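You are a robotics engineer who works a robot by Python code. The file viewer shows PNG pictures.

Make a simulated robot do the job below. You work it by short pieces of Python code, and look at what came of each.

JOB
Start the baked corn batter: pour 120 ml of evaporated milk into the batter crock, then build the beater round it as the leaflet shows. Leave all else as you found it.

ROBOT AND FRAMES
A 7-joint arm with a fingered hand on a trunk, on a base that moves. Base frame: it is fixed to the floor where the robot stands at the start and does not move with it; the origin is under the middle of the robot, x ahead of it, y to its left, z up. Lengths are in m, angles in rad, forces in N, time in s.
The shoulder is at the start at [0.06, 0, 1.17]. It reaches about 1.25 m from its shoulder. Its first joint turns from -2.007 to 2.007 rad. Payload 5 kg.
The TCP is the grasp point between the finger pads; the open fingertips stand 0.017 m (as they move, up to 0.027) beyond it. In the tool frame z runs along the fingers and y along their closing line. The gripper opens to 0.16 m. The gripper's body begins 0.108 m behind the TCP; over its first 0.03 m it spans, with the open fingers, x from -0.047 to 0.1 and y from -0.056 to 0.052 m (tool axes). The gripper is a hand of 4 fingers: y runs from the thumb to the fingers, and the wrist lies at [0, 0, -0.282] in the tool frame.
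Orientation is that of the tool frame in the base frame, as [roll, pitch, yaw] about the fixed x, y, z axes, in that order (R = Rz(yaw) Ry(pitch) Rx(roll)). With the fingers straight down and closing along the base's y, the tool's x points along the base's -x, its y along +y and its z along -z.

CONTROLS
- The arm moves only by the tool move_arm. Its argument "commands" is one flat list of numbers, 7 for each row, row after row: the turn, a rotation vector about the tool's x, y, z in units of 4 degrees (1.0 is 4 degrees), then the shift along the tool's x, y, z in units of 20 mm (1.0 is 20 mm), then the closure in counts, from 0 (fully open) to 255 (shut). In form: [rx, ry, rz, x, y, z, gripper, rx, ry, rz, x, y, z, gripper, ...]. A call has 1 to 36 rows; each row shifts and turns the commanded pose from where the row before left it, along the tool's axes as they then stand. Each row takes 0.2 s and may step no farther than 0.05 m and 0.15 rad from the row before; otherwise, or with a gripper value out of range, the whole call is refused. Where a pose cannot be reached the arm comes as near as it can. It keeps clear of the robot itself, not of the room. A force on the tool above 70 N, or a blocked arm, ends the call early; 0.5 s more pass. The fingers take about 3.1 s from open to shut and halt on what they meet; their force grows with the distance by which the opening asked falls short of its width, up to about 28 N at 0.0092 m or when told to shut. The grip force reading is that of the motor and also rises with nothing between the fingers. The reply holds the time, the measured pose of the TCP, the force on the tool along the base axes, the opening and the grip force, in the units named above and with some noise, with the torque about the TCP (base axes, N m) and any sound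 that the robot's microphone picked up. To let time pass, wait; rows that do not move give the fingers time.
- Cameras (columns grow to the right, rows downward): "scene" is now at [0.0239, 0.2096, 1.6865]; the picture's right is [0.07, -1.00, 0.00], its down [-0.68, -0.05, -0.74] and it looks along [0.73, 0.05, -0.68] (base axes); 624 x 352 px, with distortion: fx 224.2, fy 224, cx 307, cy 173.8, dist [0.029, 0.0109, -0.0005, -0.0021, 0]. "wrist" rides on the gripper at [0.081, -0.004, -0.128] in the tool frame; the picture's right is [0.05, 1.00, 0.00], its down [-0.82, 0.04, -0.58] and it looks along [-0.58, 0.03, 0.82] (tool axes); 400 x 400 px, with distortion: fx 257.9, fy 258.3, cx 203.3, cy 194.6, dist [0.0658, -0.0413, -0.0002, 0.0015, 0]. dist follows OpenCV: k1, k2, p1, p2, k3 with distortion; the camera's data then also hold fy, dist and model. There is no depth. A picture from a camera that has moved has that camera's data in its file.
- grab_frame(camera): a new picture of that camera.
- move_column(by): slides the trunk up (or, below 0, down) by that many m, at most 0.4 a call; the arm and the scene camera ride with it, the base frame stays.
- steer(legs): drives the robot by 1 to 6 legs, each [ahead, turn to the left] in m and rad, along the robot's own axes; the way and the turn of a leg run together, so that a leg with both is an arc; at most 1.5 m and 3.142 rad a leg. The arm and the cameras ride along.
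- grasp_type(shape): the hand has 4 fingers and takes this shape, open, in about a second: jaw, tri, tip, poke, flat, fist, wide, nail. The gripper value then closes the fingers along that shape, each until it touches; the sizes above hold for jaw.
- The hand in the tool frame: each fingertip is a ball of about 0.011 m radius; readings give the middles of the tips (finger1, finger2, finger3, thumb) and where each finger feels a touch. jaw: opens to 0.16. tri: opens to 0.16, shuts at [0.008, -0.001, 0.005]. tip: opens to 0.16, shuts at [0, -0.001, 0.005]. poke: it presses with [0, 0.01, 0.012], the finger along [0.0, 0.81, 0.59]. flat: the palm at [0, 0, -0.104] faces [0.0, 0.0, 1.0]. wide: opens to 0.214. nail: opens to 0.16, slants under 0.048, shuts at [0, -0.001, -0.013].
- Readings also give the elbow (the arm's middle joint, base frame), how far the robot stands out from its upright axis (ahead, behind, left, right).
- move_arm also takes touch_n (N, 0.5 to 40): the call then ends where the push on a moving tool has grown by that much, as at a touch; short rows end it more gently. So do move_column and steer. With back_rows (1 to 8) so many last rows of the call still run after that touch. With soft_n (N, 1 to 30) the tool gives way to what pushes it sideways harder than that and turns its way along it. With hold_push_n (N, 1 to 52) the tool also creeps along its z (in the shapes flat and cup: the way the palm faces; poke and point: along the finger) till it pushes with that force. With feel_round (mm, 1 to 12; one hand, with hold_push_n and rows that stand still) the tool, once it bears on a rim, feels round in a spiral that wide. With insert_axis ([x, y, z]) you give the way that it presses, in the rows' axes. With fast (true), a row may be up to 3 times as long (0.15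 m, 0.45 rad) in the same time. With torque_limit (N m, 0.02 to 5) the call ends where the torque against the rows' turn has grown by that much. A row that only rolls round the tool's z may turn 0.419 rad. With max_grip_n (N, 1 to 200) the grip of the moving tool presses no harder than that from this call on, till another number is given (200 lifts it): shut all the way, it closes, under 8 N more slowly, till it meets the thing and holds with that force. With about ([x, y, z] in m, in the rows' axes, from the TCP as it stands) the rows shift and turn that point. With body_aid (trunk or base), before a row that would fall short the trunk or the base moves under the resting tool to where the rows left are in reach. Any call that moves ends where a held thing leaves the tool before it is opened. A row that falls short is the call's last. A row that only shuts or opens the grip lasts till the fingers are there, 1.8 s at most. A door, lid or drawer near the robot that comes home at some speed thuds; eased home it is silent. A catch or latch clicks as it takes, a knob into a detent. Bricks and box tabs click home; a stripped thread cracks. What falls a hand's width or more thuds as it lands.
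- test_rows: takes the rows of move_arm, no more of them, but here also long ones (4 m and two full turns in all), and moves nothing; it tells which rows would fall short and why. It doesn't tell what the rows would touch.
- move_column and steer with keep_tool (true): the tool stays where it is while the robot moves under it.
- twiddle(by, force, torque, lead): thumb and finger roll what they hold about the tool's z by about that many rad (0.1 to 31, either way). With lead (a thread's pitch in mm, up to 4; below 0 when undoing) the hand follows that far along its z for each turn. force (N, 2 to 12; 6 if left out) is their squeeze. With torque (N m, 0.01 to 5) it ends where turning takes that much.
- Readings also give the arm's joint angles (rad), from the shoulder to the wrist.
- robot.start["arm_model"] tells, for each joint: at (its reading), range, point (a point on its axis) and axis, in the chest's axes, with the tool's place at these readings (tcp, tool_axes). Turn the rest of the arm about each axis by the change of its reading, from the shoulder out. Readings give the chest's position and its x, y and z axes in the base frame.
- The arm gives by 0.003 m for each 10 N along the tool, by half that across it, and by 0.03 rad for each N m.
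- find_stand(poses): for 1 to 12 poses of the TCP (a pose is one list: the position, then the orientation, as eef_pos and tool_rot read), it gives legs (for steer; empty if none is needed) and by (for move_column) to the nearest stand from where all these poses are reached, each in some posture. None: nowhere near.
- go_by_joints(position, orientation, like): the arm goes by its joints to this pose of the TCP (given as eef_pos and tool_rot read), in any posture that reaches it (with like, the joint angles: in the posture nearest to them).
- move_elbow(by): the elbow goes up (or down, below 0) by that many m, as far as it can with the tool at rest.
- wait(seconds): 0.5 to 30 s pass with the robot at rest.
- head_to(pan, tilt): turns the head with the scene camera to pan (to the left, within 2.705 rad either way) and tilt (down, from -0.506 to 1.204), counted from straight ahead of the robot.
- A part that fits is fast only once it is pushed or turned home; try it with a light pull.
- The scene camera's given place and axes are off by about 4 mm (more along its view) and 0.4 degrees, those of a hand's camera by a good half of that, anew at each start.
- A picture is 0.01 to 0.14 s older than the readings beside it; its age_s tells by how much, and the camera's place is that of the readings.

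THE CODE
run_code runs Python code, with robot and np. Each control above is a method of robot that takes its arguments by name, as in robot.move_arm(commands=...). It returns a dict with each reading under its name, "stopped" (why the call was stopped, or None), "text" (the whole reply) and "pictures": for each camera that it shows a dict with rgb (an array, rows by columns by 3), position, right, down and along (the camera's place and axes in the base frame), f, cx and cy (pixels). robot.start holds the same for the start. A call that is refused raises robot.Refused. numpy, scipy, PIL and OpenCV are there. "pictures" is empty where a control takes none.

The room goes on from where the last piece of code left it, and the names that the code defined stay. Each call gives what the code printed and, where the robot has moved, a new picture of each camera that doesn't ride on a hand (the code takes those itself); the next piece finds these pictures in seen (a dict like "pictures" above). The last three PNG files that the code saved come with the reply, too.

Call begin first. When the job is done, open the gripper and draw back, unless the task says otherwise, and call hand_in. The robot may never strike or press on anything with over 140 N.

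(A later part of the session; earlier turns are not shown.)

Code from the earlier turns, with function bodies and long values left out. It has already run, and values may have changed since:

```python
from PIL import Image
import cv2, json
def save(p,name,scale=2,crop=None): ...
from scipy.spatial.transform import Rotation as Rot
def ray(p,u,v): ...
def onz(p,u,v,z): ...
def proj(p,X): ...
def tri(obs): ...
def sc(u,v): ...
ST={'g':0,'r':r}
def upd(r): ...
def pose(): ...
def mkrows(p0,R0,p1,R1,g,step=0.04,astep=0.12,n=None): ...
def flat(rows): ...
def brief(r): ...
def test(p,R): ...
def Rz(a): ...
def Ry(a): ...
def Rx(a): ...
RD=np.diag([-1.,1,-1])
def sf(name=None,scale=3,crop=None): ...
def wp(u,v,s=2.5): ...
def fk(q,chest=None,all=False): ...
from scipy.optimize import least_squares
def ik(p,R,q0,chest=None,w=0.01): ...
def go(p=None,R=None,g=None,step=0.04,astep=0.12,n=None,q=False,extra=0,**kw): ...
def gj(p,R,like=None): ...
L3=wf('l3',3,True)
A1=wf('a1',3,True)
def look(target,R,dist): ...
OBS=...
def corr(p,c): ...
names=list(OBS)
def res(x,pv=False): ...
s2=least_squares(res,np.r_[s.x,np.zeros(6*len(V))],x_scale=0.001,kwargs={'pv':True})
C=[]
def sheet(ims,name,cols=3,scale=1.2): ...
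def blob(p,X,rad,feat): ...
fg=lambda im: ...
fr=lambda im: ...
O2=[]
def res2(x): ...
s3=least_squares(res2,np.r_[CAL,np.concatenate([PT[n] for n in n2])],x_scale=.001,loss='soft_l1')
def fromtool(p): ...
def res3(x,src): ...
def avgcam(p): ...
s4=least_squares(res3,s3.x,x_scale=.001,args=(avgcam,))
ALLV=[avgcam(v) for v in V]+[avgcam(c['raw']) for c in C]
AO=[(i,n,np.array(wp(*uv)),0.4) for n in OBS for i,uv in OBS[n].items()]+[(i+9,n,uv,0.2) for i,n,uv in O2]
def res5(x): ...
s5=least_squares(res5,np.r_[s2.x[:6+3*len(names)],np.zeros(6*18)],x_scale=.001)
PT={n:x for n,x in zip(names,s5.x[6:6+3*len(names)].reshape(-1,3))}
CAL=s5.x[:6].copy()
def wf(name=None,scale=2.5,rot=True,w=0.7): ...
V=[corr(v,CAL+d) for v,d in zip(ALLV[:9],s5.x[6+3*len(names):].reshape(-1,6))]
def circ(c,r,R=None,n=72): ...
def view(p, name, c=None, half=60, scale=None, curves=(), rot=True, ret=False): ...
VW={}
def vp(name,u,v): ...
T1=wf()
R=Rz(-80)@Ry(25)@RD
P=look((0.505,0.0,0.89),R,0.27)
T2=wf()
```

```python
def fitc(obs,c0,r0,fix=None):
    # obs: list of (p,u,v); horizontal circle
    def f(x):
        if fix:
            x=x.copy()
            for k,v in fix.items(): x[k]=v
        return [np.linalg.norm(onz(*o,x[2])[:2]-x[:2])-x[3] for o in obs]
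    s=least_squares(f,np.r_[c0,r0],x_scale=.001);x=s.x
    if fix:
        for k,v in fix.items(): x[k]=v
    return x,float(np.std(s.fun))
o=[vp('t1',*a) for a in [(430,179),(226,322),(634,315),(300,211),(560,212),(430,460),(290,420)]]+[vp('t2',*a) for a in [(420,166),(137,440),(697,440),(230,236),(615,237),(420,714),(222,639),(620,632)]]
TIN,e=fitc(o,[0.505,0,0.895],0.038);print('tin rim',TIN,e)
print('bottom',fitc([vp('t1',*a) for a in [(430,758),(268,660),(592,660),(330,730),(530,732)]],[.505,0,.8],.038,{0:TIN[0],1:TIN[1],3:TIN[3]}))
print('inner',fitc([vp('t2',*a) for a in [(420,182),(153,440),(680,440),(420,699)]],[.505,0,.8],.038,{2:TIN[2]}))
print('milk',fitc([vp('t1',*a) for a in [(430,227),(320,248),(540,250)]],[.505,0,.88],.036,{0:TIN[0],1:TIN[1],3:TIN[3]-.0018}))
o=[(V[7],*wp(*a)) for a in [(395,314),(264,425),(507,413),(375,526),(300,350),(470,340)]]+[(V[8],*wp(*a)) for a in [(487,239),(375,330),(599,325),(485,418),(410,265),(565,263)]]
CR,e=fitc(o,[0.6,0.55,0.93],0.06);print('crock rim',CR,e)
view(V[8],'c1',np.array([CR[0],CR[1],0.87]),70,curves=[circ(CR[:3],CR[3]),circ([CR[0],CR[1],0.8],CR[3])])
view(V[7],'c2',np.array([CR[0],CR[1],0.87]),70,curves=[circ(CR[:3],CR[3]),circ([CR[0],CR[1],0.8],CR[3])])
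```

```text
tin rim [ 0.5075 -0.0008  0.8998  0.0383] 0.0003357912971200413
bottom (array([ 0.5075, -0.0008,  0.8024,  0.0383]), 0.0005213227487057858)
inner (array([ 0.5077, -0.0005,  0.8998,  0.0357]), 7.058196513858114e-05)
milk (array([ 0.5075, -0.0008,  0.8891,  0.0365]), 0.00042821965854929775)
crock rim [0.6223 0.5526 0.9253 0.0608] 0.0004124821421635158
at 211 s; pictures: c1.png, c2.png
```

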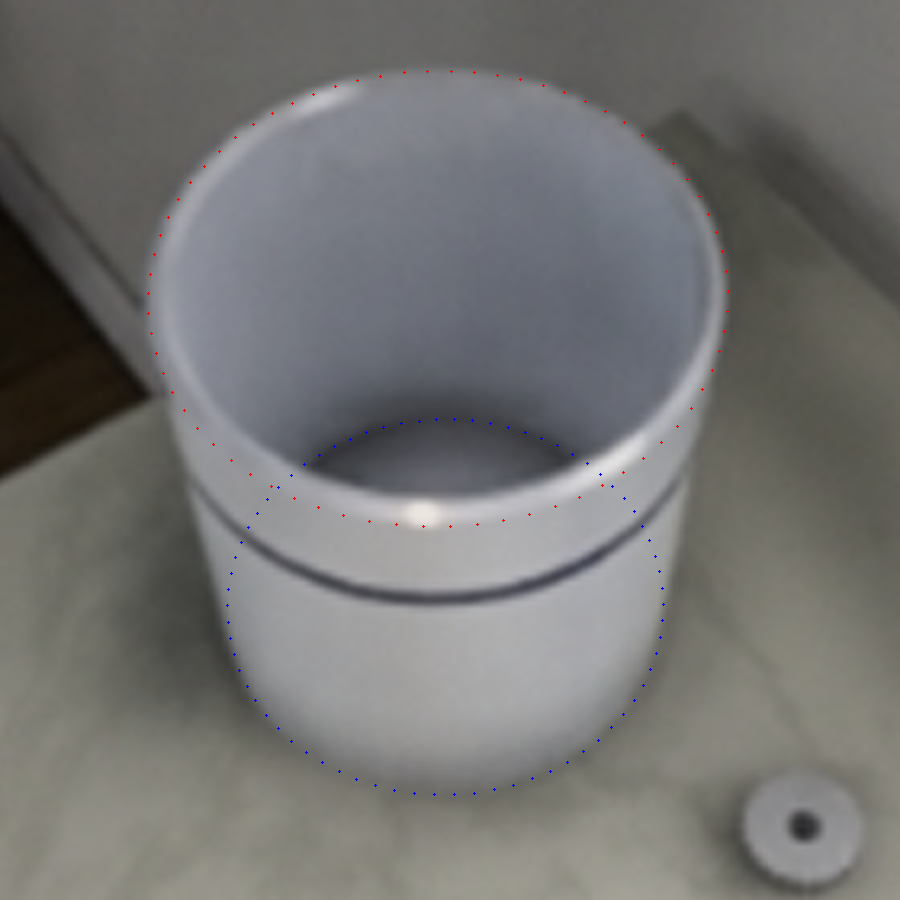

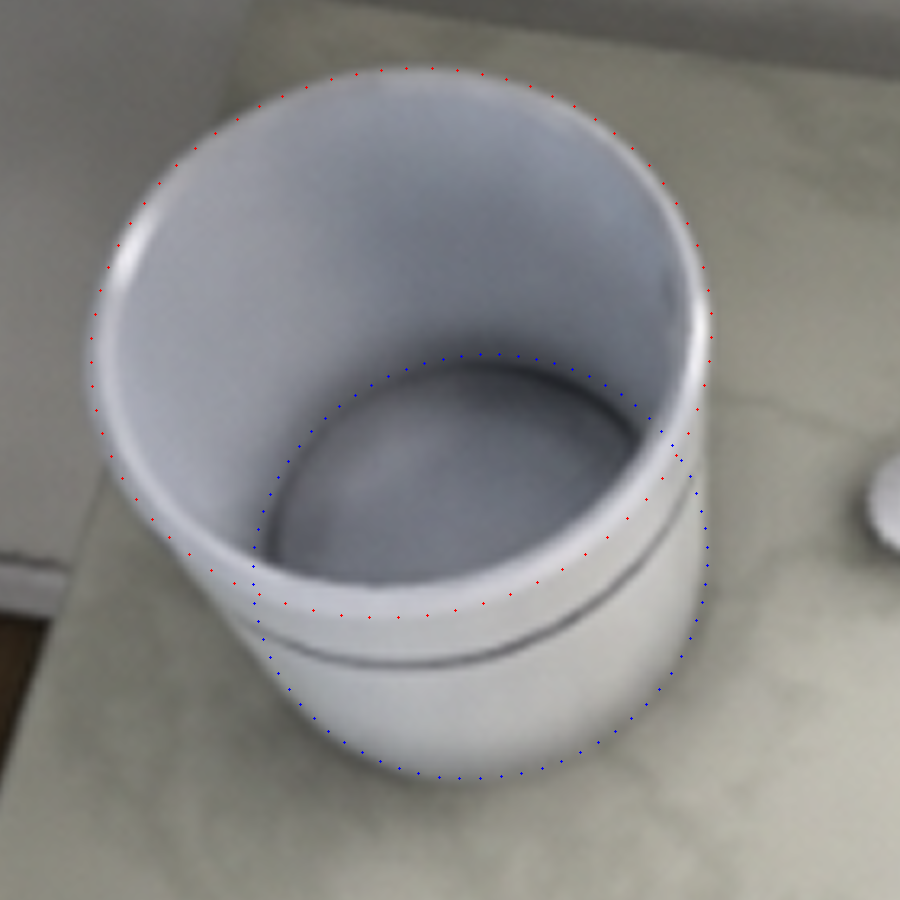

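```python
def Rs(h,p):
    h,p=np.radians([h,p]);z=np.array([np.cos(p)*np.cos(h),np.cos(p)*np.sin(h),-np.sin(p)]);x=np.array([np.sin(p)*np.cos(h),np.sin(p)*np.sin(h),np.cos(p)])
    return np.stack([x,np.cross(z,x),z],1)
go([0.46,0.22,1.08],Rz(-90)@RD,q=True)
for q0 in ([-0.1,0.8,0,1.7,1.2,-1.3,1.0],[-0.1,0.8,0,1.7,-1.2,-1.3,2.0],[-0.1,0.8,0,1.7,1.2,1.3,-2.0],[-0.1,0.8,0,1.7,-1.2,1.3,-2.5]):
    q=q0
    for P,R in [((0.495,0.07,1.0),Rs(-80,15)),((0.5075,0,0.85),Rs(-80,15)),((0.5075,0,1.05),Rs(-80,15)),((0.5,0.25,1.05),Rs(-60,15)),((0.55,0.57,1.0),Rs(-20,15)),((0.55,0.57,1.0),Rs(-20,40)),((0.55,0.57,0.97),Rs(-20,65))]:
        q,e=ik(np.array(P),R,q);print(q.round(2),round(e,4),fk(q,all=True)[2][3])
    print()
```

```text
[-0.17  0.77  0.13  2.08  1.69 -1.43  1.28] 0.0001 [0.2854 0.2578 1.4989]
[-0.1   1.06  0.05  1.97  1.54 -1.35  1.45] 0.0 [0.3684 0.237  1.3756]
[-0.09  0.66  0.07  2.1   1.61 -1.36  1.18] 0.0001 [0.2548 0.2213 1.5351]
[-0.38  0.67  0.25  2.14  1.65 -1.48  1.22] 0.0 [0.2292 0.3244 1.5354]
[-0.65  0.84  0.32  1.95  1.25 -1.4   1.12] 0.0 [0.2266 0.4397 1.4727]
[-0.44  0.71  0.49  1.91  1.53 -1.05  0.79] 0.0001 [0.2276 0.3564 1.5237]
[-0.16  0.78  0.73  1.78  1.91 -0.93  0.33] 0.0002 [0.2789 0.2756 1.5021]

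[ 0.16  0.85  0.52  2.08  1.56 -1.7   1.29] 0.0003 [0.3108 0.1462 1.4714]
[ 0.19  1.12  0.39  1.97  1.37 -1.63  1.42] 0.0 [0.3743 0.1148 1.3513]
[ 0.26  0.73  0.49  2.1   1.49 -1.6   1.18] 0.0001 [0.2677 0.1157 1.5154]
[-0.06  0.77  0.64  2.14  1.53 -1.73  1.23] 0.0 [0.2843 0.2348 1.5038]
[-0.4   0.94  0.64  1.95  1.12 -1.61  1.04] 0.0001 [0.2953 0.3768 1.4368]
[-0.17  0.86  0.86  1.91  1.38 -1.3   0.76] 0.0001 [0.2987 0.2895 1.475 ]
[ 0.03  0.96  1.06  1.78  1.69 -1.17  0.4 ] 0.0001 [0.3362 0.2125 1.4382]

[-1.17  1.32 -1.18  2.08 -0.31  0.54 -2.68] 0.0003 [0.1455 0.624  1.2753]
[-1.02  1.59 -1.05  1.97 -0.22  0.4  -2.55] 0.0 [0.2127 0.5939 1.1391]
[-1.08  1.28 -1.27  2.1  -0.36  0.43 -2.75] 0.0001 [0.1832 0.5952 1.2974]
[-1.52  1.26 -1.25  2.14 -0.36  0.5  -2.72] 0.0 [-0.0177  0.6681  1.3107]
[-1.78  1.43 -1.26  1.95 -0.41  0.2  -2.7 ] 0.0001 [-0.1412  0.6869  1.2277]
[-1.5   0.9  -0.93  1.91 -0.5   0.3  -2.99] 0.0002 [-0.0181  0.5938  1.4609]
[-0.51  0.65  0.24  1.78 -0.89  0.68 -2.99] 0.0011 [0.2063 0.3615 1.5391]

[-0.28  0.76 -0.01  2.08 -1.4   1.34 -1.88] 0.0001 [0.276  0.2932 1.5004]
[-0.2   1.06 -0.06  1.97 -1.55  1.25 -1.69] 0.0 [0.3627 0.2775 1.3753]
[-0.2   0.66 -0.06  2.1  -1.49  1.28 -1.96] 0.0001 [0.2503 0.2544 1.5352]
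[-0.49  0.65  0.12  2.14 -1.46  1.41 -1.93] 0.0 [0.2113 0.3524 1.5391]
[-0.74  0.82  0.2   1.95 -1.85  1.33 -2.  ] 0.0 [0.2017 0.4611 1.479 ]
[-0.53  0.68  0.36  1.91 -1.57  0.97 -2.35] 0.0001 [0.205  0.3779 1.5322]
[-0.23  0.74  0.62  1.78 -1.16  0.86 -2.84] 0.0002 [0.2614 0.2959 1.5149]
at 212 s; pictures: scene
```

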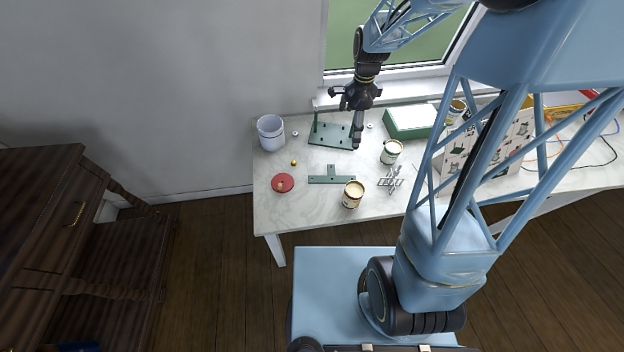

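```python
go([0.46,0.22,1.17],q=True)
RG=Rs(-80,15)
P=np.array([0.48,0.14,1.14]);q,e=ik(P,RG,[-0.17,0.6,0.1,2.08,1.69,-1.43,1.28]);print(q,e)
gj(P,RG,q)
go(g=80,n=1,extra=3)
r=upd(robot.wait(seconds=30));print(r['text'])
G0=wf('g0')
```

```text
[-0.2476  0.5194  0.1879  2.0766  1.8484 -1.5401  1.0541] 4.39568652572834e-05
time=220.3 | eef_pos=[0.4804, 0.1398, 1.1398] | tool_rot=[3.13, -1.309, -1.385] | wrist_force=[0.2, 0.7, -0.1] | moment=[-0.03, -0.02, 0.04] | gripper_width=0.1599 | gripper_force=0.1 | joint angles=[-0.262, 0.518, 0.171, 2.077, 1.854, -1.532, 1.049] | STOP: None
time=222.7 | eef_pos=[0.4802, 0.1396, 1.1398] | tool_rot=[3.121, -1.309, -1.378] | wrist_force=[0.0, -0.5, 0.0] | moment=[-0.02, 0.01, 0.0] | gripper_width=0.1091 | gripper_force=0.0 | joint angles=[-0.26, 0.517, 0.171, 2.079, 1.854, -1.532, 1.047] | STOP: None
    ['mean force: [0.06, -0.12, 0.16]', "joints allow a turn about the tool's z of: [1.92, -4.014]"]
time: 252.7
eef_pos: [0.4802, 0.1396, 1.1398]
tool_rot: [3.121, -1.309, -1.378]
wrist_force: [-0.1, -0.6, 0.4]
mean force: [0.01, -0.03, -0.04]
moment: [-0.02, 0.04, -0.02]
gripper_width: 0.1091
gripper_force: 0.1
shape: jaw
fingertips: [[0.0306, 0.0646, 0.0058], [0.0002, 0.0649, 0.0063], [-0.03, 0.0651, 0.0055], [0.0003, -0.0672, 0.0054]]
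joint angles: [-0.26, 0.517, 0.171, 2.079, 1.854, -1.532, 1.047]
elbow: [0.1905, 0.2716, 1.5835]
trunk travel left (down, up): [-0.525, 0.465]
robot x, y, heading: [-0.1432, 0.1932, -0.009]
stands out: [0.71, 0.31, 0.35, 0.35]
chest position: [-0.145, 0.1932, 1.1704]
chest axes: [[0.9999, -0.0104, -0.0001], [0.0104, 0.9999, -0.0001], [0.0001, 0.0001, 1.0]]
head pan, tilt: [0.0, 1.0]
at 253 s; pictures: scene, g0.png
```

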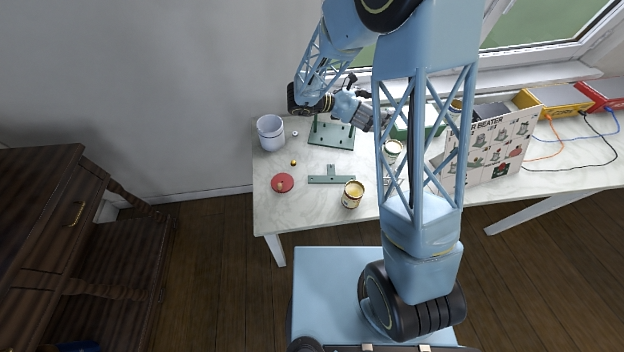

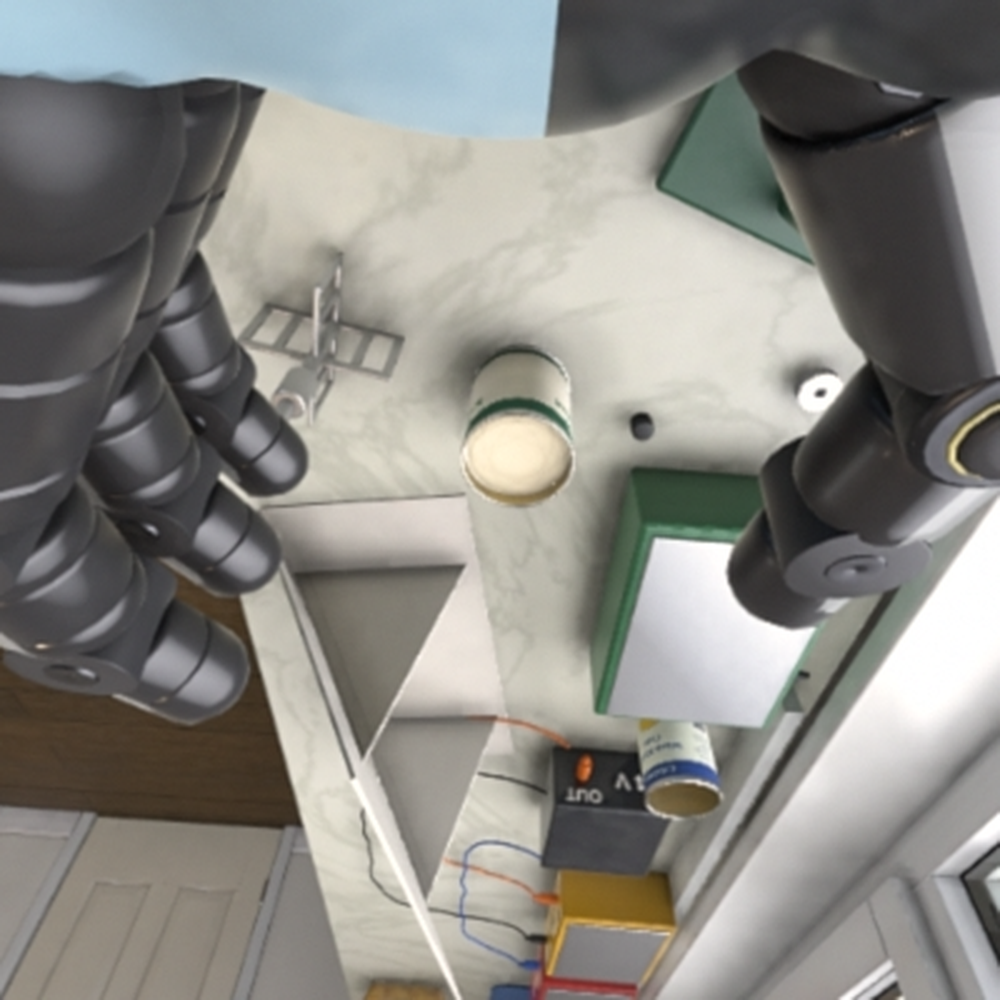

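```python
def intool(p,u,v,axis=0,val=0.0):
    o,d=ray(p,u,v);o=p['tR'].T@(o-p['tp']);d=p['tR'].T@d
    return o+d*(val-o[axis])/d[axis]
for uv in [(985,445),(858,567),(780,590)]: print('thumb',intool(G0,*wp(*uv),0,0.012))
for uv in [(65,672),(210,675),(0,650)]: print('f1',intool(G0,*wp(*uv),0,0.04))
for uv in [(140,528),(250,550)]: print('f2',intool(G0,*wp(*uv),0,0.01))
print('blade bottom',tri([(G0,*wp(403,337)),(V[5],*wp(622,843)),(V[4],*wp(748,522))]))
print('blade top',tri([(G0,*wp(390,378)),(V[5],*wp(649,860)),(V[4],*wp(788,474))]))
print('blade2 bottom',tri([(G0,*wp(341,253)),(V[4],*wp(808,624))]))
print('shaft top',tri([(G0,*wp(292,408)),(L3,*wp(506,961,3)),(A1,*wp(537,658,3))]))
```

```text
thumb [ 0.012  -0.073  -0.0535]
thumb [ 0.012  -0.0707 -0.0172]
thumb [ 0.012  -0.0595 -0.0066]
f1 [ 0.04    0.0781 -0.0145]
f1 [ 0.04    0.0513 -0.0159]
f1 [ 0.04    0.0843 -0.0237]
f2 [ 0.01    0.0746 -0.0172]
f2 [ 0.01    0.0541 -0.0102]
blade bottom (array([0.4127, 0.0224, 0.8017]), [0.001, 0.0005, 0.0006])
blade top (array([0.413, 0.021, 0.863]), [0.0016, 0.0004, 0.0015])
blade2 bottom (array([0.3668, 0.0759, 0.8063]), [0.0009, 0.0009])
shaft top (array([0.3707, 0.0241, 0.9332]), [0.0047, 0.0051, 0.0064])
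at 253 s; pictures: none, as the robot has not moved
```

```python
HG=-98;RG=Rs(HG,15);hd=np.array([np.cos(np.radians(HG)),np.sin(np.radians(HG)),0])
PG=np.array([TIN[0],TIN[1],0.853])-0.005*hd+0.001*RG[:,1]
go(PG-0.075*hd+[0,0,0.22],RG,g=98)
go(PG-0.075*hd+[0,0,0.08],RG,step=0.025)
go(PG-0.075*hd+[0,0,0.01],RG,step=0.015,touch_n=6)
G1=wf('g1',rot=False)
Sx=sf('s',5,(270,90,440,220))
```

```text
time=254.5 | eef_pos=[0.5176, 0.0789, 1.0734] | tool_rot=[3.14, -1.313, -1.717] | wrist_force=[0.3, -0.5, -0.5] | moment=[0.04, 0.01, 0.03] | gripper_width=0.098 | gripper_force=0.2 | joint angles=[-0.176, 0.75, 0.093, 1.812, 1.991, -1.602, 1.056] | STOP: None
    ["joints allow a turn about the tool's z of: [2.618, -4.189]"]
time=256.2 | eef_pos=[0.5188, 0.0801, 0.9328] | tool_rot=[-3.111, -1.306, -1.735] | wrist_force=[-0.8, 0.9, 0.5] | moment=[0.01, -0.01, 0.01] | gripper_width=0.098 | gripper_force=0.1 | joint angles=[-0.188, 0.977, 0.079, 1.766, 1.969, -1.515, 1.227] | STOP: None
    ["joints allow a turn about the tool's z of: [2.269, -4.189]"]
time=259.5 | eef_pos=[0.5167, 0.0787, 0.8631] | tool_rot=[3.137, -1.305, -1.699] | wrist_force=[0.9, 0.5, -0.4] | moment=[0.01, -0.01, -0.01] | gripper_width=0.098 | gripper_force=0.1 | joint angles=[-0.183, 1.103, 0.084, 1.707, 1.953, -1.494, 1.279] | STOP: None
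    ["joints allow a turn about the tool's z of: [2.269, -4.363]"]
at 260 s; pictures: scene, g1.png, s.png
```

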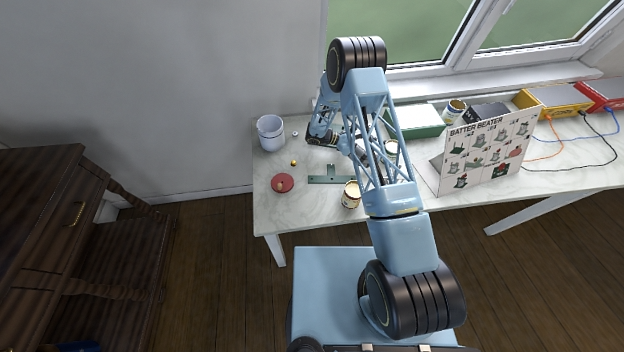

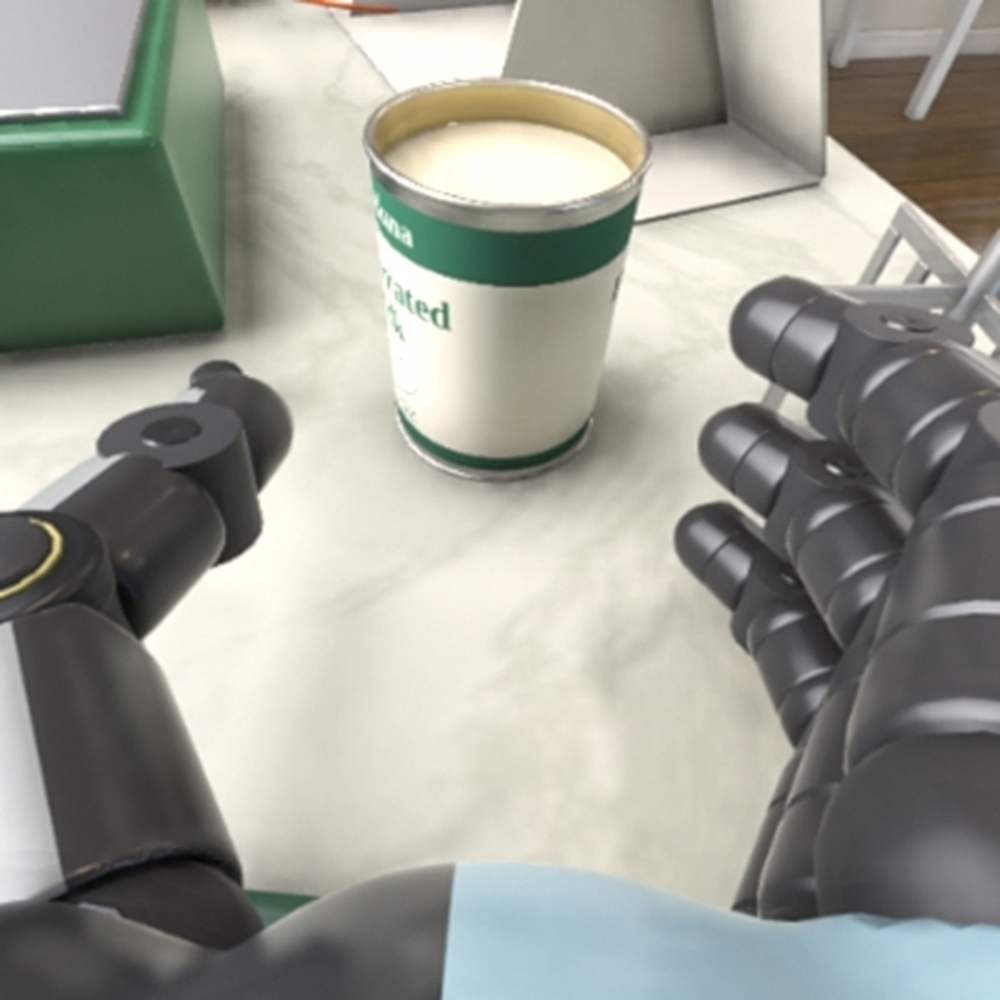

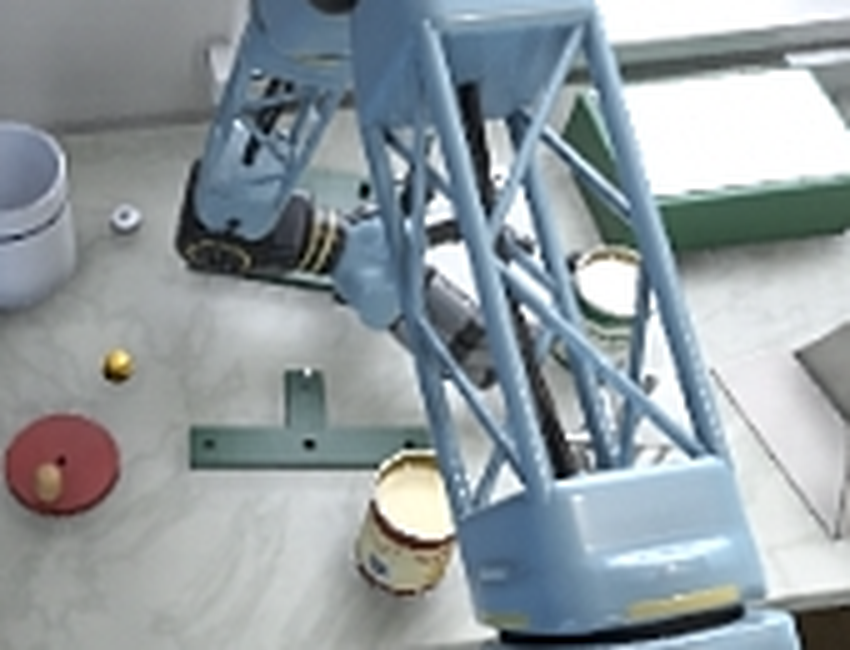

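```python
def wq(u,v,s=2.5): return ((u+0.5)/s-0.5,(v+0.5)/s-0.5)
o=[vp('t2',*a) for a in [(420,166),(137,440),(697,440),(230,236),(615,237),(420,714),(222,639),(620,632)]]+[(G1,*wq(*a)) for a in [(505,77),(363,136),(654,150),(410,89),(600,96)]]
print(fitc(o,TIN[:3],.038))
print('milk',fitc([(G1,*wq(*a)) for a in [(505,120),(420,135),(600,142)]],[.505,0,.88],.036,{0:TIN[0],1:TIN[1],3:.0362}))
print('bottom',fitc([(G1,*wq(*a)) for a in [(490,481),(397,420),(595,428),(440,470),(550,471)]],[.505,0,.8],.038,{3:.038}))
go(PG,RG,step=0.01,touch_n=4)
G2=wf('g2',rot=False)
```

```text
(array([ 0.5069, -0.0005,  0.9005,  0.0379]), 0.0005580972756294776)
milk (array([ 0.5075, -0.0008,  0.8892,  0.0362]), 0.0019449250241813576)
bottom (array([0.5065, 0.0025, 0.8057, 0.038 ]), 0.0003920369780007701)
time=263.7 | eef_pos=[0.5083, 0.0039, 0.8526] | tool_rot=[3.136, -1.306, -1.708] | wrist_force=[0.0, -0.2, 0.2] | moment=[-0.01, -0.02, -0.01] | gripper_width=0.098 | gripper_force=0.1 | joint angles=[-0.112, 1.103, 0.031, 1.752, 1.881, -1.414, 1.297] | STOP: None
    ["joints allow a turn about the tool's z of: [1.745, -4.363]"]
at 264 s; pictures: scene, g2.png
```

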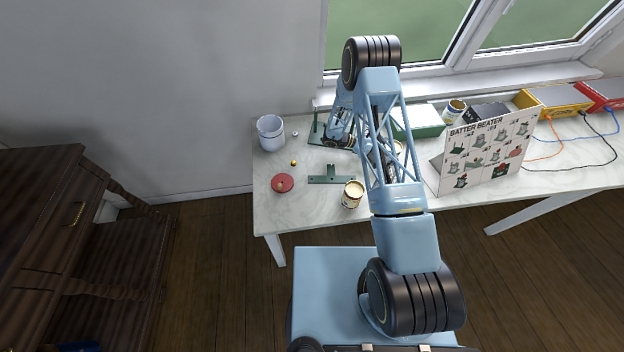

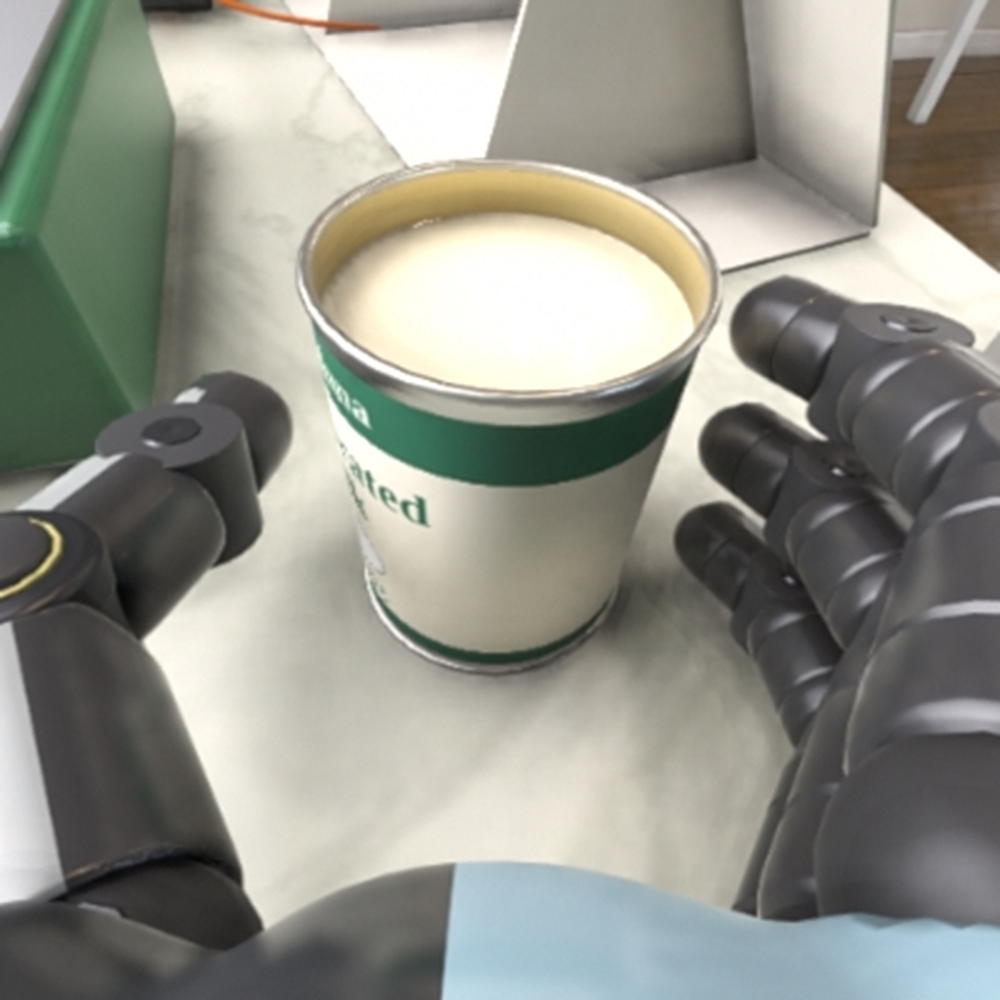

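```python
o=[(G2,*wq(*a)) for a in [(490,158),(295,270),(724,285),(370,180),(640,186)]]
x,e=fitc(o,TIN[:3],.038,{3:0.038});print(x,e)
x2,e=fitc([(G2,*wq(*a)) for a in [(490,674),(363,580),(620,590),(420,658),(570,655)]],[.505,0,.8],.038,{3:.038});print(x2,e)
print('milk',[onz(G2,*wq(495,212),z) for z in (0.888,0.889,0.89)],np.linalg.norm(onz(G2,*wq(495,212),0.889)[:2]-x[:2]))
print('axis in tool',G2['tR'].T@(np.array([x[0],x[1],0.851])-G2['tp']))
```

```text
[ 0.5069 -0.0001  0.9008  0.038 ] 0.00038601716617682274
[0.5075 0.0012 0.807  0.038 ] 0.000255372345317232
milk [array([ 0.5051, -0.0393,  0.888 ]), array([ 0.5054, -0.0374,  0.889 ]), array([ 0.5056, -0.0356,  0.89  ])] 0.03738524627343857
axis in tool [-0.0006  0.0008  0.0044]
at 264 s; pictures: none, as the robot has not moved
```

```python
def rel(dp=(0,0,0),drot=(0,0,0),n=1,g=None,extra=0,q=False,world=False,**kw):
    # relative rows: dp in m, drot in degrees (rotvec), in tool axes (or world)
    if g is not None: ST['g']=g
    dp=np.array(dp,float);dr=np.radians(np.array(drot,float))
    p0,R0=pose()
    if world: dp=R0.T@dp;dr=R0.T@dr
    rows=mkrows(np.zeros(3),np.eye(3),dp,Rot.from_rotvec(dr).as_matrix(),ST['g'],n=n)+[[0]*6+[ST['g']]]*extra
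    r=upd(robot.move_arm(commands=flat(rows),**kw))
    if not q or r['stopped'] or 'out of reach' in r['text']: brief(r)
    return r
rel((0,0.0015,0),q=True)
rel(g=125,extra=1,max_grip_n=6)
rel(g=255,extra=3,max_grip_n=6)
r=rel(g=255,extra=3,max_grip_n=20);print(r['fingertips'])
G3=wf('g3',rot=False)
```

```text
time=266.2 | eef_pos=[0.5081, 0.0051, 0.8522] | tool_rot=[3.136, -1.306, -1.708] | wrist_force=[-0.1, 0.5, -0.1] | moment=[0.02, -0.03, 0.0] | gripper_width=0.0814 | gripper_force=0.0 | joint angles=[-0.112, 1.103, 0.031, 1.756, 1.881, -1.412, 1.3] | STOP: None
    ['mean force: [0.02, -0.05, 0.18]', "joints allow a turn about the tool's z of: [1.745, -4.363]"]
time=268.0 | eef_pos=[0.5083, 0.0048, 0.8521] | tool_rot=[3.137, -1.306, -1.708] | wrist_force=[0.3, -1.1, -0.6] | moment=[0.0, 0.02, 0.03] | gripper_width=0.0685 | gripper_force=5.7 | joint angles=[-0.112, 1.103, 0.031, 1.756, 1.88, -1.412, 1.3] | STOP: None
    ['mean force: [0.12, -0.16, 0.0]', 'touch: [[0.0301, 0.0353, 0.0028], [-0.0005, 0.0361, 0.007], [-0.0295, 0.0356, 0.0069], [0.0, -0.0369, 0.002]]', "joints allow a turn about the tool's z of: [1.745, -4.363]"]
time=268.9 | eef_pos=[0.5082, 0.0048, 0.8521] | tool_rot=[3.134, -1.306, -1.707] | wrist_force=[-0.5, -0.8, -0.9] | moment=[0.0, 0.01, -0.02] | gripper_width=0.0665 | gripper_force=20.0 | joint angles=[-0.11, 1.103, 0.031, 1.756, 1.881, -1.412, 1.299] | STOP: None
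    ['mean force: [0.67, -0.76, -0.1]', 'touch: [[0.0302, 0.0343, 0.0035], [-0.0001, 0.0349, 0.0076], [-0.031, 0.0348, 0.0069], [0.0002, -0.0371, 0.0034]]', "joints allow a turn about the tool's z of: [1.745, -4.363]"]
[[0.0301, 0.0428, 0.006], [-0.0001, 0.0438, 0.0059], [-0.0301, 0.0424, 0.0052], [-0.0002, -0.0468, 0.0037]]
at 270 s; pictures: scene, g3.png
```

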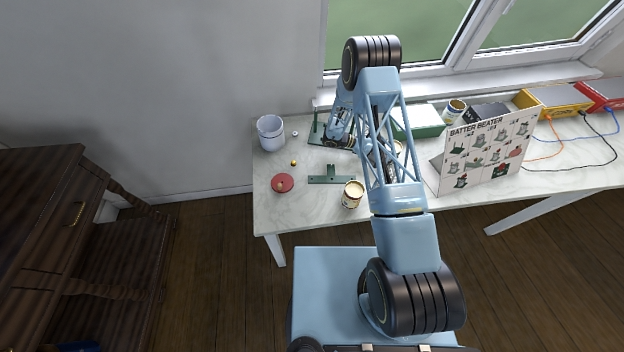

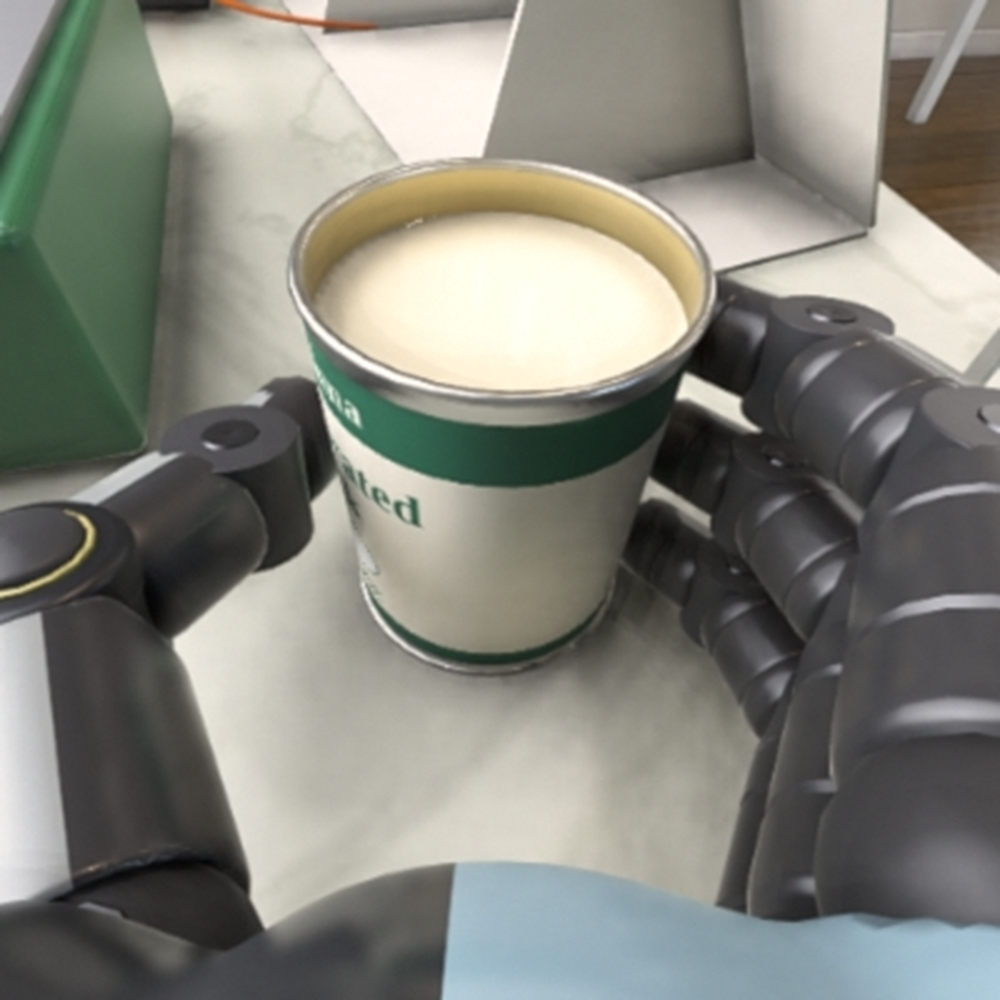

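```python
def path(poses,g=None,**kw):
    # poses: list of (p,R) absolute; rows from measured pose
    if g is not None: ST['g']=g
    p0,R0=pose();rows=[]
    for p,R in poses:
        rows+=mkrows(p0,R0,np.array(p),R,ST['g'],n=1);p0,R0=np.array(p),R
    assert len(rows)<=36
    r=upd(robot.move_arm(commands=flat(rows),**kw))
    if 'out of reach' in r['text'] or (r['stopped'] and 'touch_n' not in kw): brief(r);raise RuntimeError('short')
    return r
def smooth(p,R=None,n=20,q=False,**kw):
    p0,R0=pose();R=R0 if R is None else R;rv=Rot.from_matrix(R@R0.T).as_rotvec()
    t=np.arange(1,n+1)/n;s=t-np.sin(2*np.pi*t)/(2*np.pi)
    r=path([(p0+(np.array(p)-p0)*k,Rot.from_rotvec(rv*k).as_matrix()@R0) for k in s],**kw)
    if not q: brief(r)
    return r
TIN_P,TIN_R=pose()
smooth(TIN_P+[0,0,0.02],TIN_R,n=8)
G4=wf()
smooth(TIN_P+[0,0.03,0.2],TIN_R,n=22)
upd(robot.wait(seconds=2))
W_0=[]
for i in range(2):
    r=upd(robot.wait(seconds=30));W_0.append(r['mean force']);print(r['mean force'],r['moment'])
G5=wf('g5',rot=False)
```

```text
time=271.4 | eef_pos=[0.508, 0.0042, 0.8729] | tool_rot=[3.137, -1.313, -1.706] | wrist_force=[-0.4, 0.0, -4.5] | moment=[0.02, 0.01, 0.0] | gripper_width=0.0664 | gripper_force=20.0 | joint angles=[-0.113, 1.068, 0.031, 1.775, 1.883, -1.422, 1.286] | STOP: None
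    ['touch: [[0.0296, 0.0344, 0.0047], [0.0001, 0.0348, 0.0068], [-0.0296, 0.0344, 0.0064], [0.0001, -0.0369, 0.0028]]', "joints allow a turn about the tool's z of: [1.745, -4.363]"]
time=276.8 | eef_pos=[0.5059, 0.0346, 1.0513] | tool_rot=[3.131, -1.308, -1.706] | wrist_force=[0.4, -0.3, -3.4] | moment=[0.01, 0.02, -0.06] | gripper_width=0.0664 | gripper_force=19.7 | joint angles=[-0.136, 0.756, 0.059, 1.868, 1.951, -1.527, 1.089] | STOP: None
    ['touch: [[0.0298, 0.0348, 0.0042], [0.0001, 0.0349, 0.0073], [-0.0298, 0.0346, 0.0073], [-0.0001, -0.0365, 0.0031]]', "joints allow a turn about the tool's z of: [1.92, -4.189]"]
[-0.03, 0.0, -4.12] [-0.01, 0.03, -0.03]
[0.01, 0.07, -4.12] [0.03, -0.04, 0.01]
at 340 s; pictures: scene, g5.png
```

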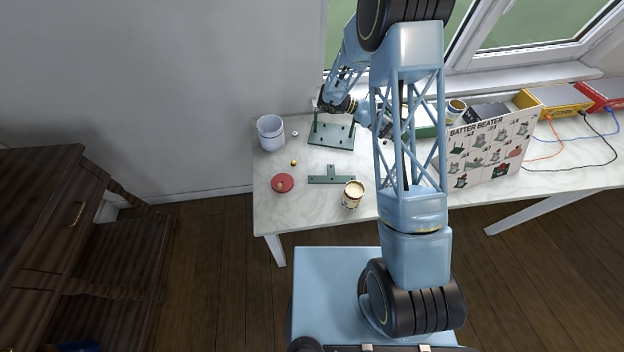

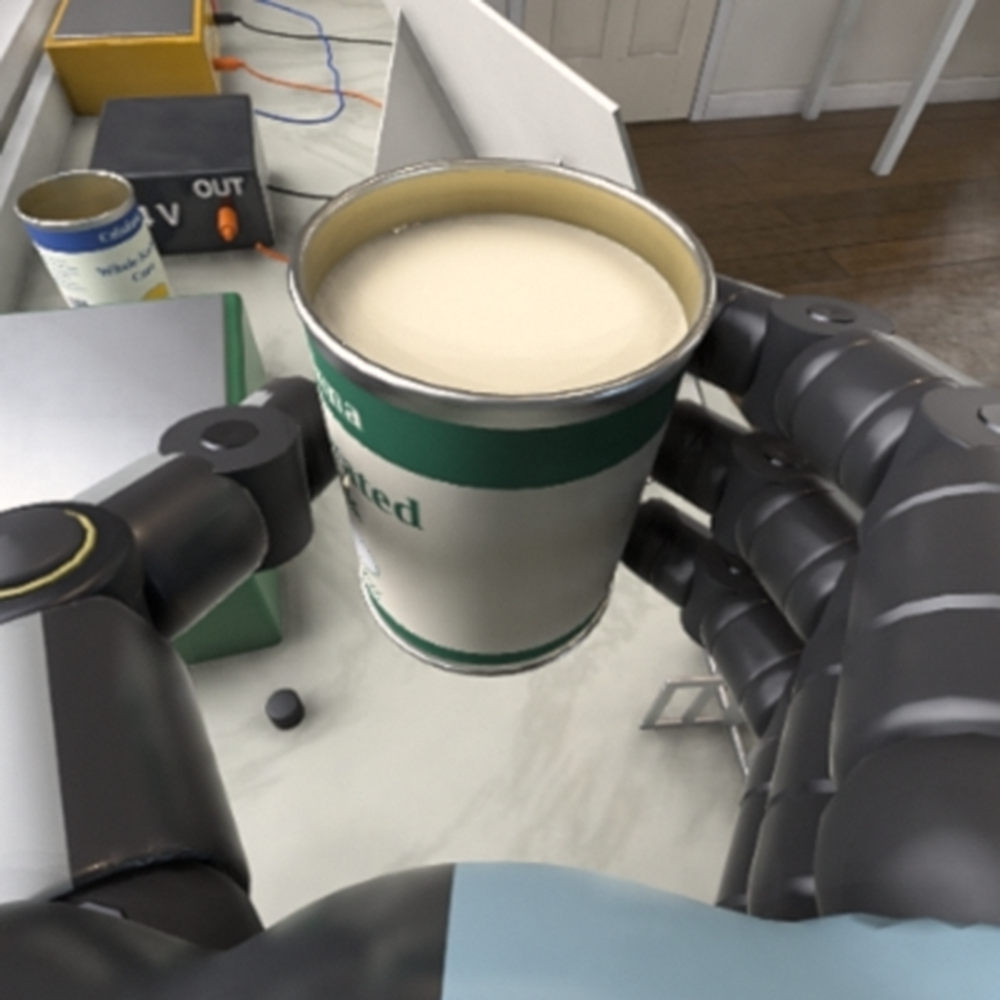

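```python
LIP=TIN_R.T@(np.array([0.507,-0.0003,0.9005])+0.037*hd-TIN_P);print(LIP)
HP=-20;hp=np.array([np.cos(np.radians(HP)),np.sin(np.radians(HP)),0])
# keep the grasp-time attitude as the upright one
def pourpose(th,fw=0.0,clear=0.010):
    ax=np.cross([0,0,1],hp)
    R=Rot.from_rotvec(ax*np.radians(th)).as_matrix()@Rz(HP-HG)@TIN_R
    L=np.array([CR[0],CR[1],0.926+clear+0.099*np.cos(np.radians(th))])+fw*hp
    return L-R@LIP,R
for th in (0,17,35,50): print(th,pourpose(th)[0],pourpose(th)[1][:,2])
P1=np.array([0.50,0.33,1.06]);R1=Rz(35)@TIN_R
smooth(P1,R1,n=30)
P2,R2=pourpose(0);smooth(P2+[0,0,0.04],R2,n=32)
G6=wf('g6',rot=False)
p0,R0=pose();rows=[]
for th in range(0,61,5):
    p,R=pourpose(th);rows+=mkrows(p0,R0,p,R,255,n=1);p0,R0=p,R
print(robot.test_rows(commands=flat(rows))['text'])
```

```text
[0.0578 0.0005 0.0281]
0 [0.5828 0.5675 0.9866] [ 0.9061 -0.3323 -0.2617]
17 [0.5713 0.5717 0.9967] [ 0.7946 -0.2917 -0.5325]
35 [0.5639 0.5744 1.0017] [ 0.6011 -0.2213 -0.768 ]
50 [0.5622 0.575  1.0009] [ 0.3938 -0.1458 -0.9076]
time=345.7 | eef_pos=[0.5009, 0.3297, 1.0604] | tool_rot=[-3.139, -1.3, -1.104] | wrist_force=[-0.3, -0.5, -4.4] | moment=[0.0, 0.02, -0.02] | gripper_width=0.0664 | gripper_force=19.7 | joint angles=[-0.482, 0.707, 0.265, 1.984, 1.796, -1.571, 1.148] | STOP: None
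    ['touch: [[0.0301, 0.0342, 0.0036], [0.0, 0.0353, 0.0068], [-0.0303, 0.0351, 0.0073], [-0.0006, -0.0368, 0.0028]]', "joints allow a turn about the tool's z of: [1.92, -4.189]"]
time=352.2 | eef_pos=[0.5839, 0.5671, 1.0275] | tool_rot=[3.119, -1.309, -0.331] | wrist_force=[-0.1, 1.1, -3.9] | moment=[0.01, 0.02, -0.02] | gripper_width=0.0664 | gripper_force=20.4 | joint angles=[-0.627, 0.803, 0.295, 1.904, 1.257, -1.347, 1.052] | STOP: None
    ['touch: [[0.0299, 0.0347, 0.0041], [0.0001, 0.0351, 0.0064], [-0.0302, 0.035, 0.0065], [0.0008, -0.0368, 0.0033]]', "joints allow a turn about the tool's z of: [2.269, -4.014]"]
every row is in reach
fingertips at the last pose, as now bent (base frame): [[0.576, 0.525, 1.0], [0.549, 0.533, 0.992], [0.522, 0.544, 0.985], [0.579, 0.619, 0.994]]
at 353 s; pictures: scene, g6.png
```

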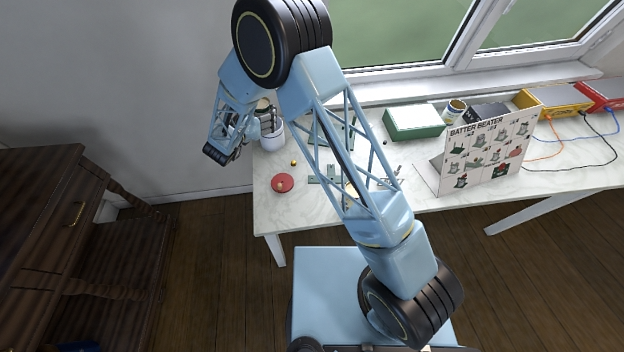

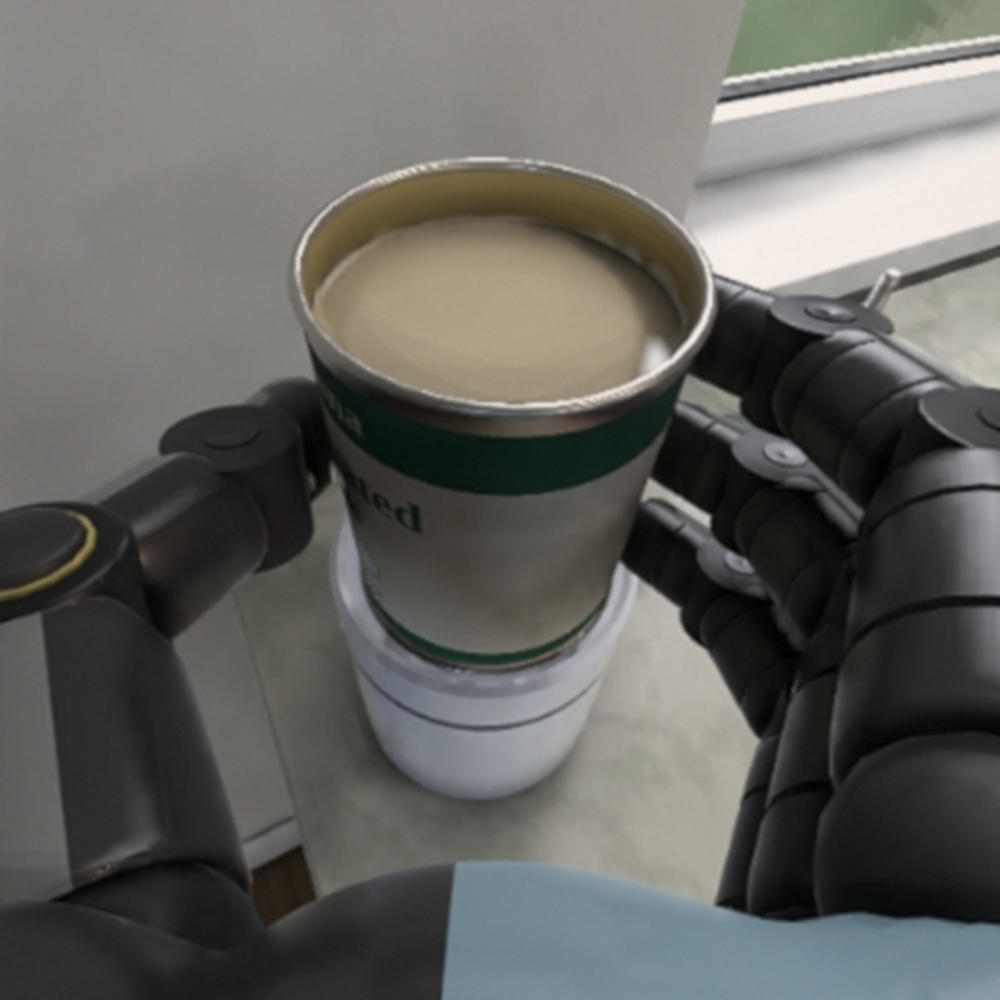

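```python
view(G6,'g6o',None,scale=2.5,curves=[circ(CR[:3],CR[3]),circ([CR[0],CR[1],0.803],CR[3])],rot=False)
rel(g=255,extra=2,max_grip_n=26)
def pp(th): return pourpose(th,fw=float(np.clip(0.099*np.sin(np.radians(th))-0.05,-0.008,0.018)),clear=0.009)
smooth(*pp(8),n=14)
upd(robot.wait(seconds=2))
r=upd(robot.wait(seconds=30));W_0.append(r['mean force']);print(r['mean force'])
G7=wf('g7',rot=False)
```

```text
time=353.7 | eef_pos=[0.5839, 0.567, 1.0275] | tool_rot=[3.119, -1.309, -0.331] | wrist_force=[0.4, -0.5, -4.9] | moment=[-0.02, 0.05, 0.0] | gripper_width=0.0658 | gripper_force=25.9 | joint angles=[-0.627, 0.803, 0.295, 1.904, 1.257, -1.347, 1.052] | STOP: None
    ['mean force: [0.12, 0.07, -4.2]', 'touch: [[0.0305, 0.0349, 0.0041], [0.0, 0.036, 0.0077], [-0.0303, 0.0345, 0.0074], [0.0002, -0.0374, 0.0025]]', "joints allow a turn about the tool's z of: [2.269, -4.014]"]
time=356.6 | eef_pos=[0.5685, 0.5723, 0.9907] | tool_rot=[3.132, -1.172, -0.34] | wrist_force=[0.8, -0.2, -4.0] | moment=[-0.01, 0.0, 0.05] | gripper_width=0.0658 | gripper_force=26.0 | joint angles=[-0.595, 0.808, 0.34, 1.913, 1.311, -1.255, 1.031] | STOP: None
    ['touch: [[0.0297, 0.0356, 0.004], [0.0002, 0.0362, 0.007], [-0.0295, 0.0355, 0.0074], [0.0009, -0.0371, 0.0031]]', "joints allow a turn about the tool's z of: [2.443, -4.014]"]
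[0.01, -0.02, -4.15]
at 389 s; pictures: scene, g6o.png, g7.png
```

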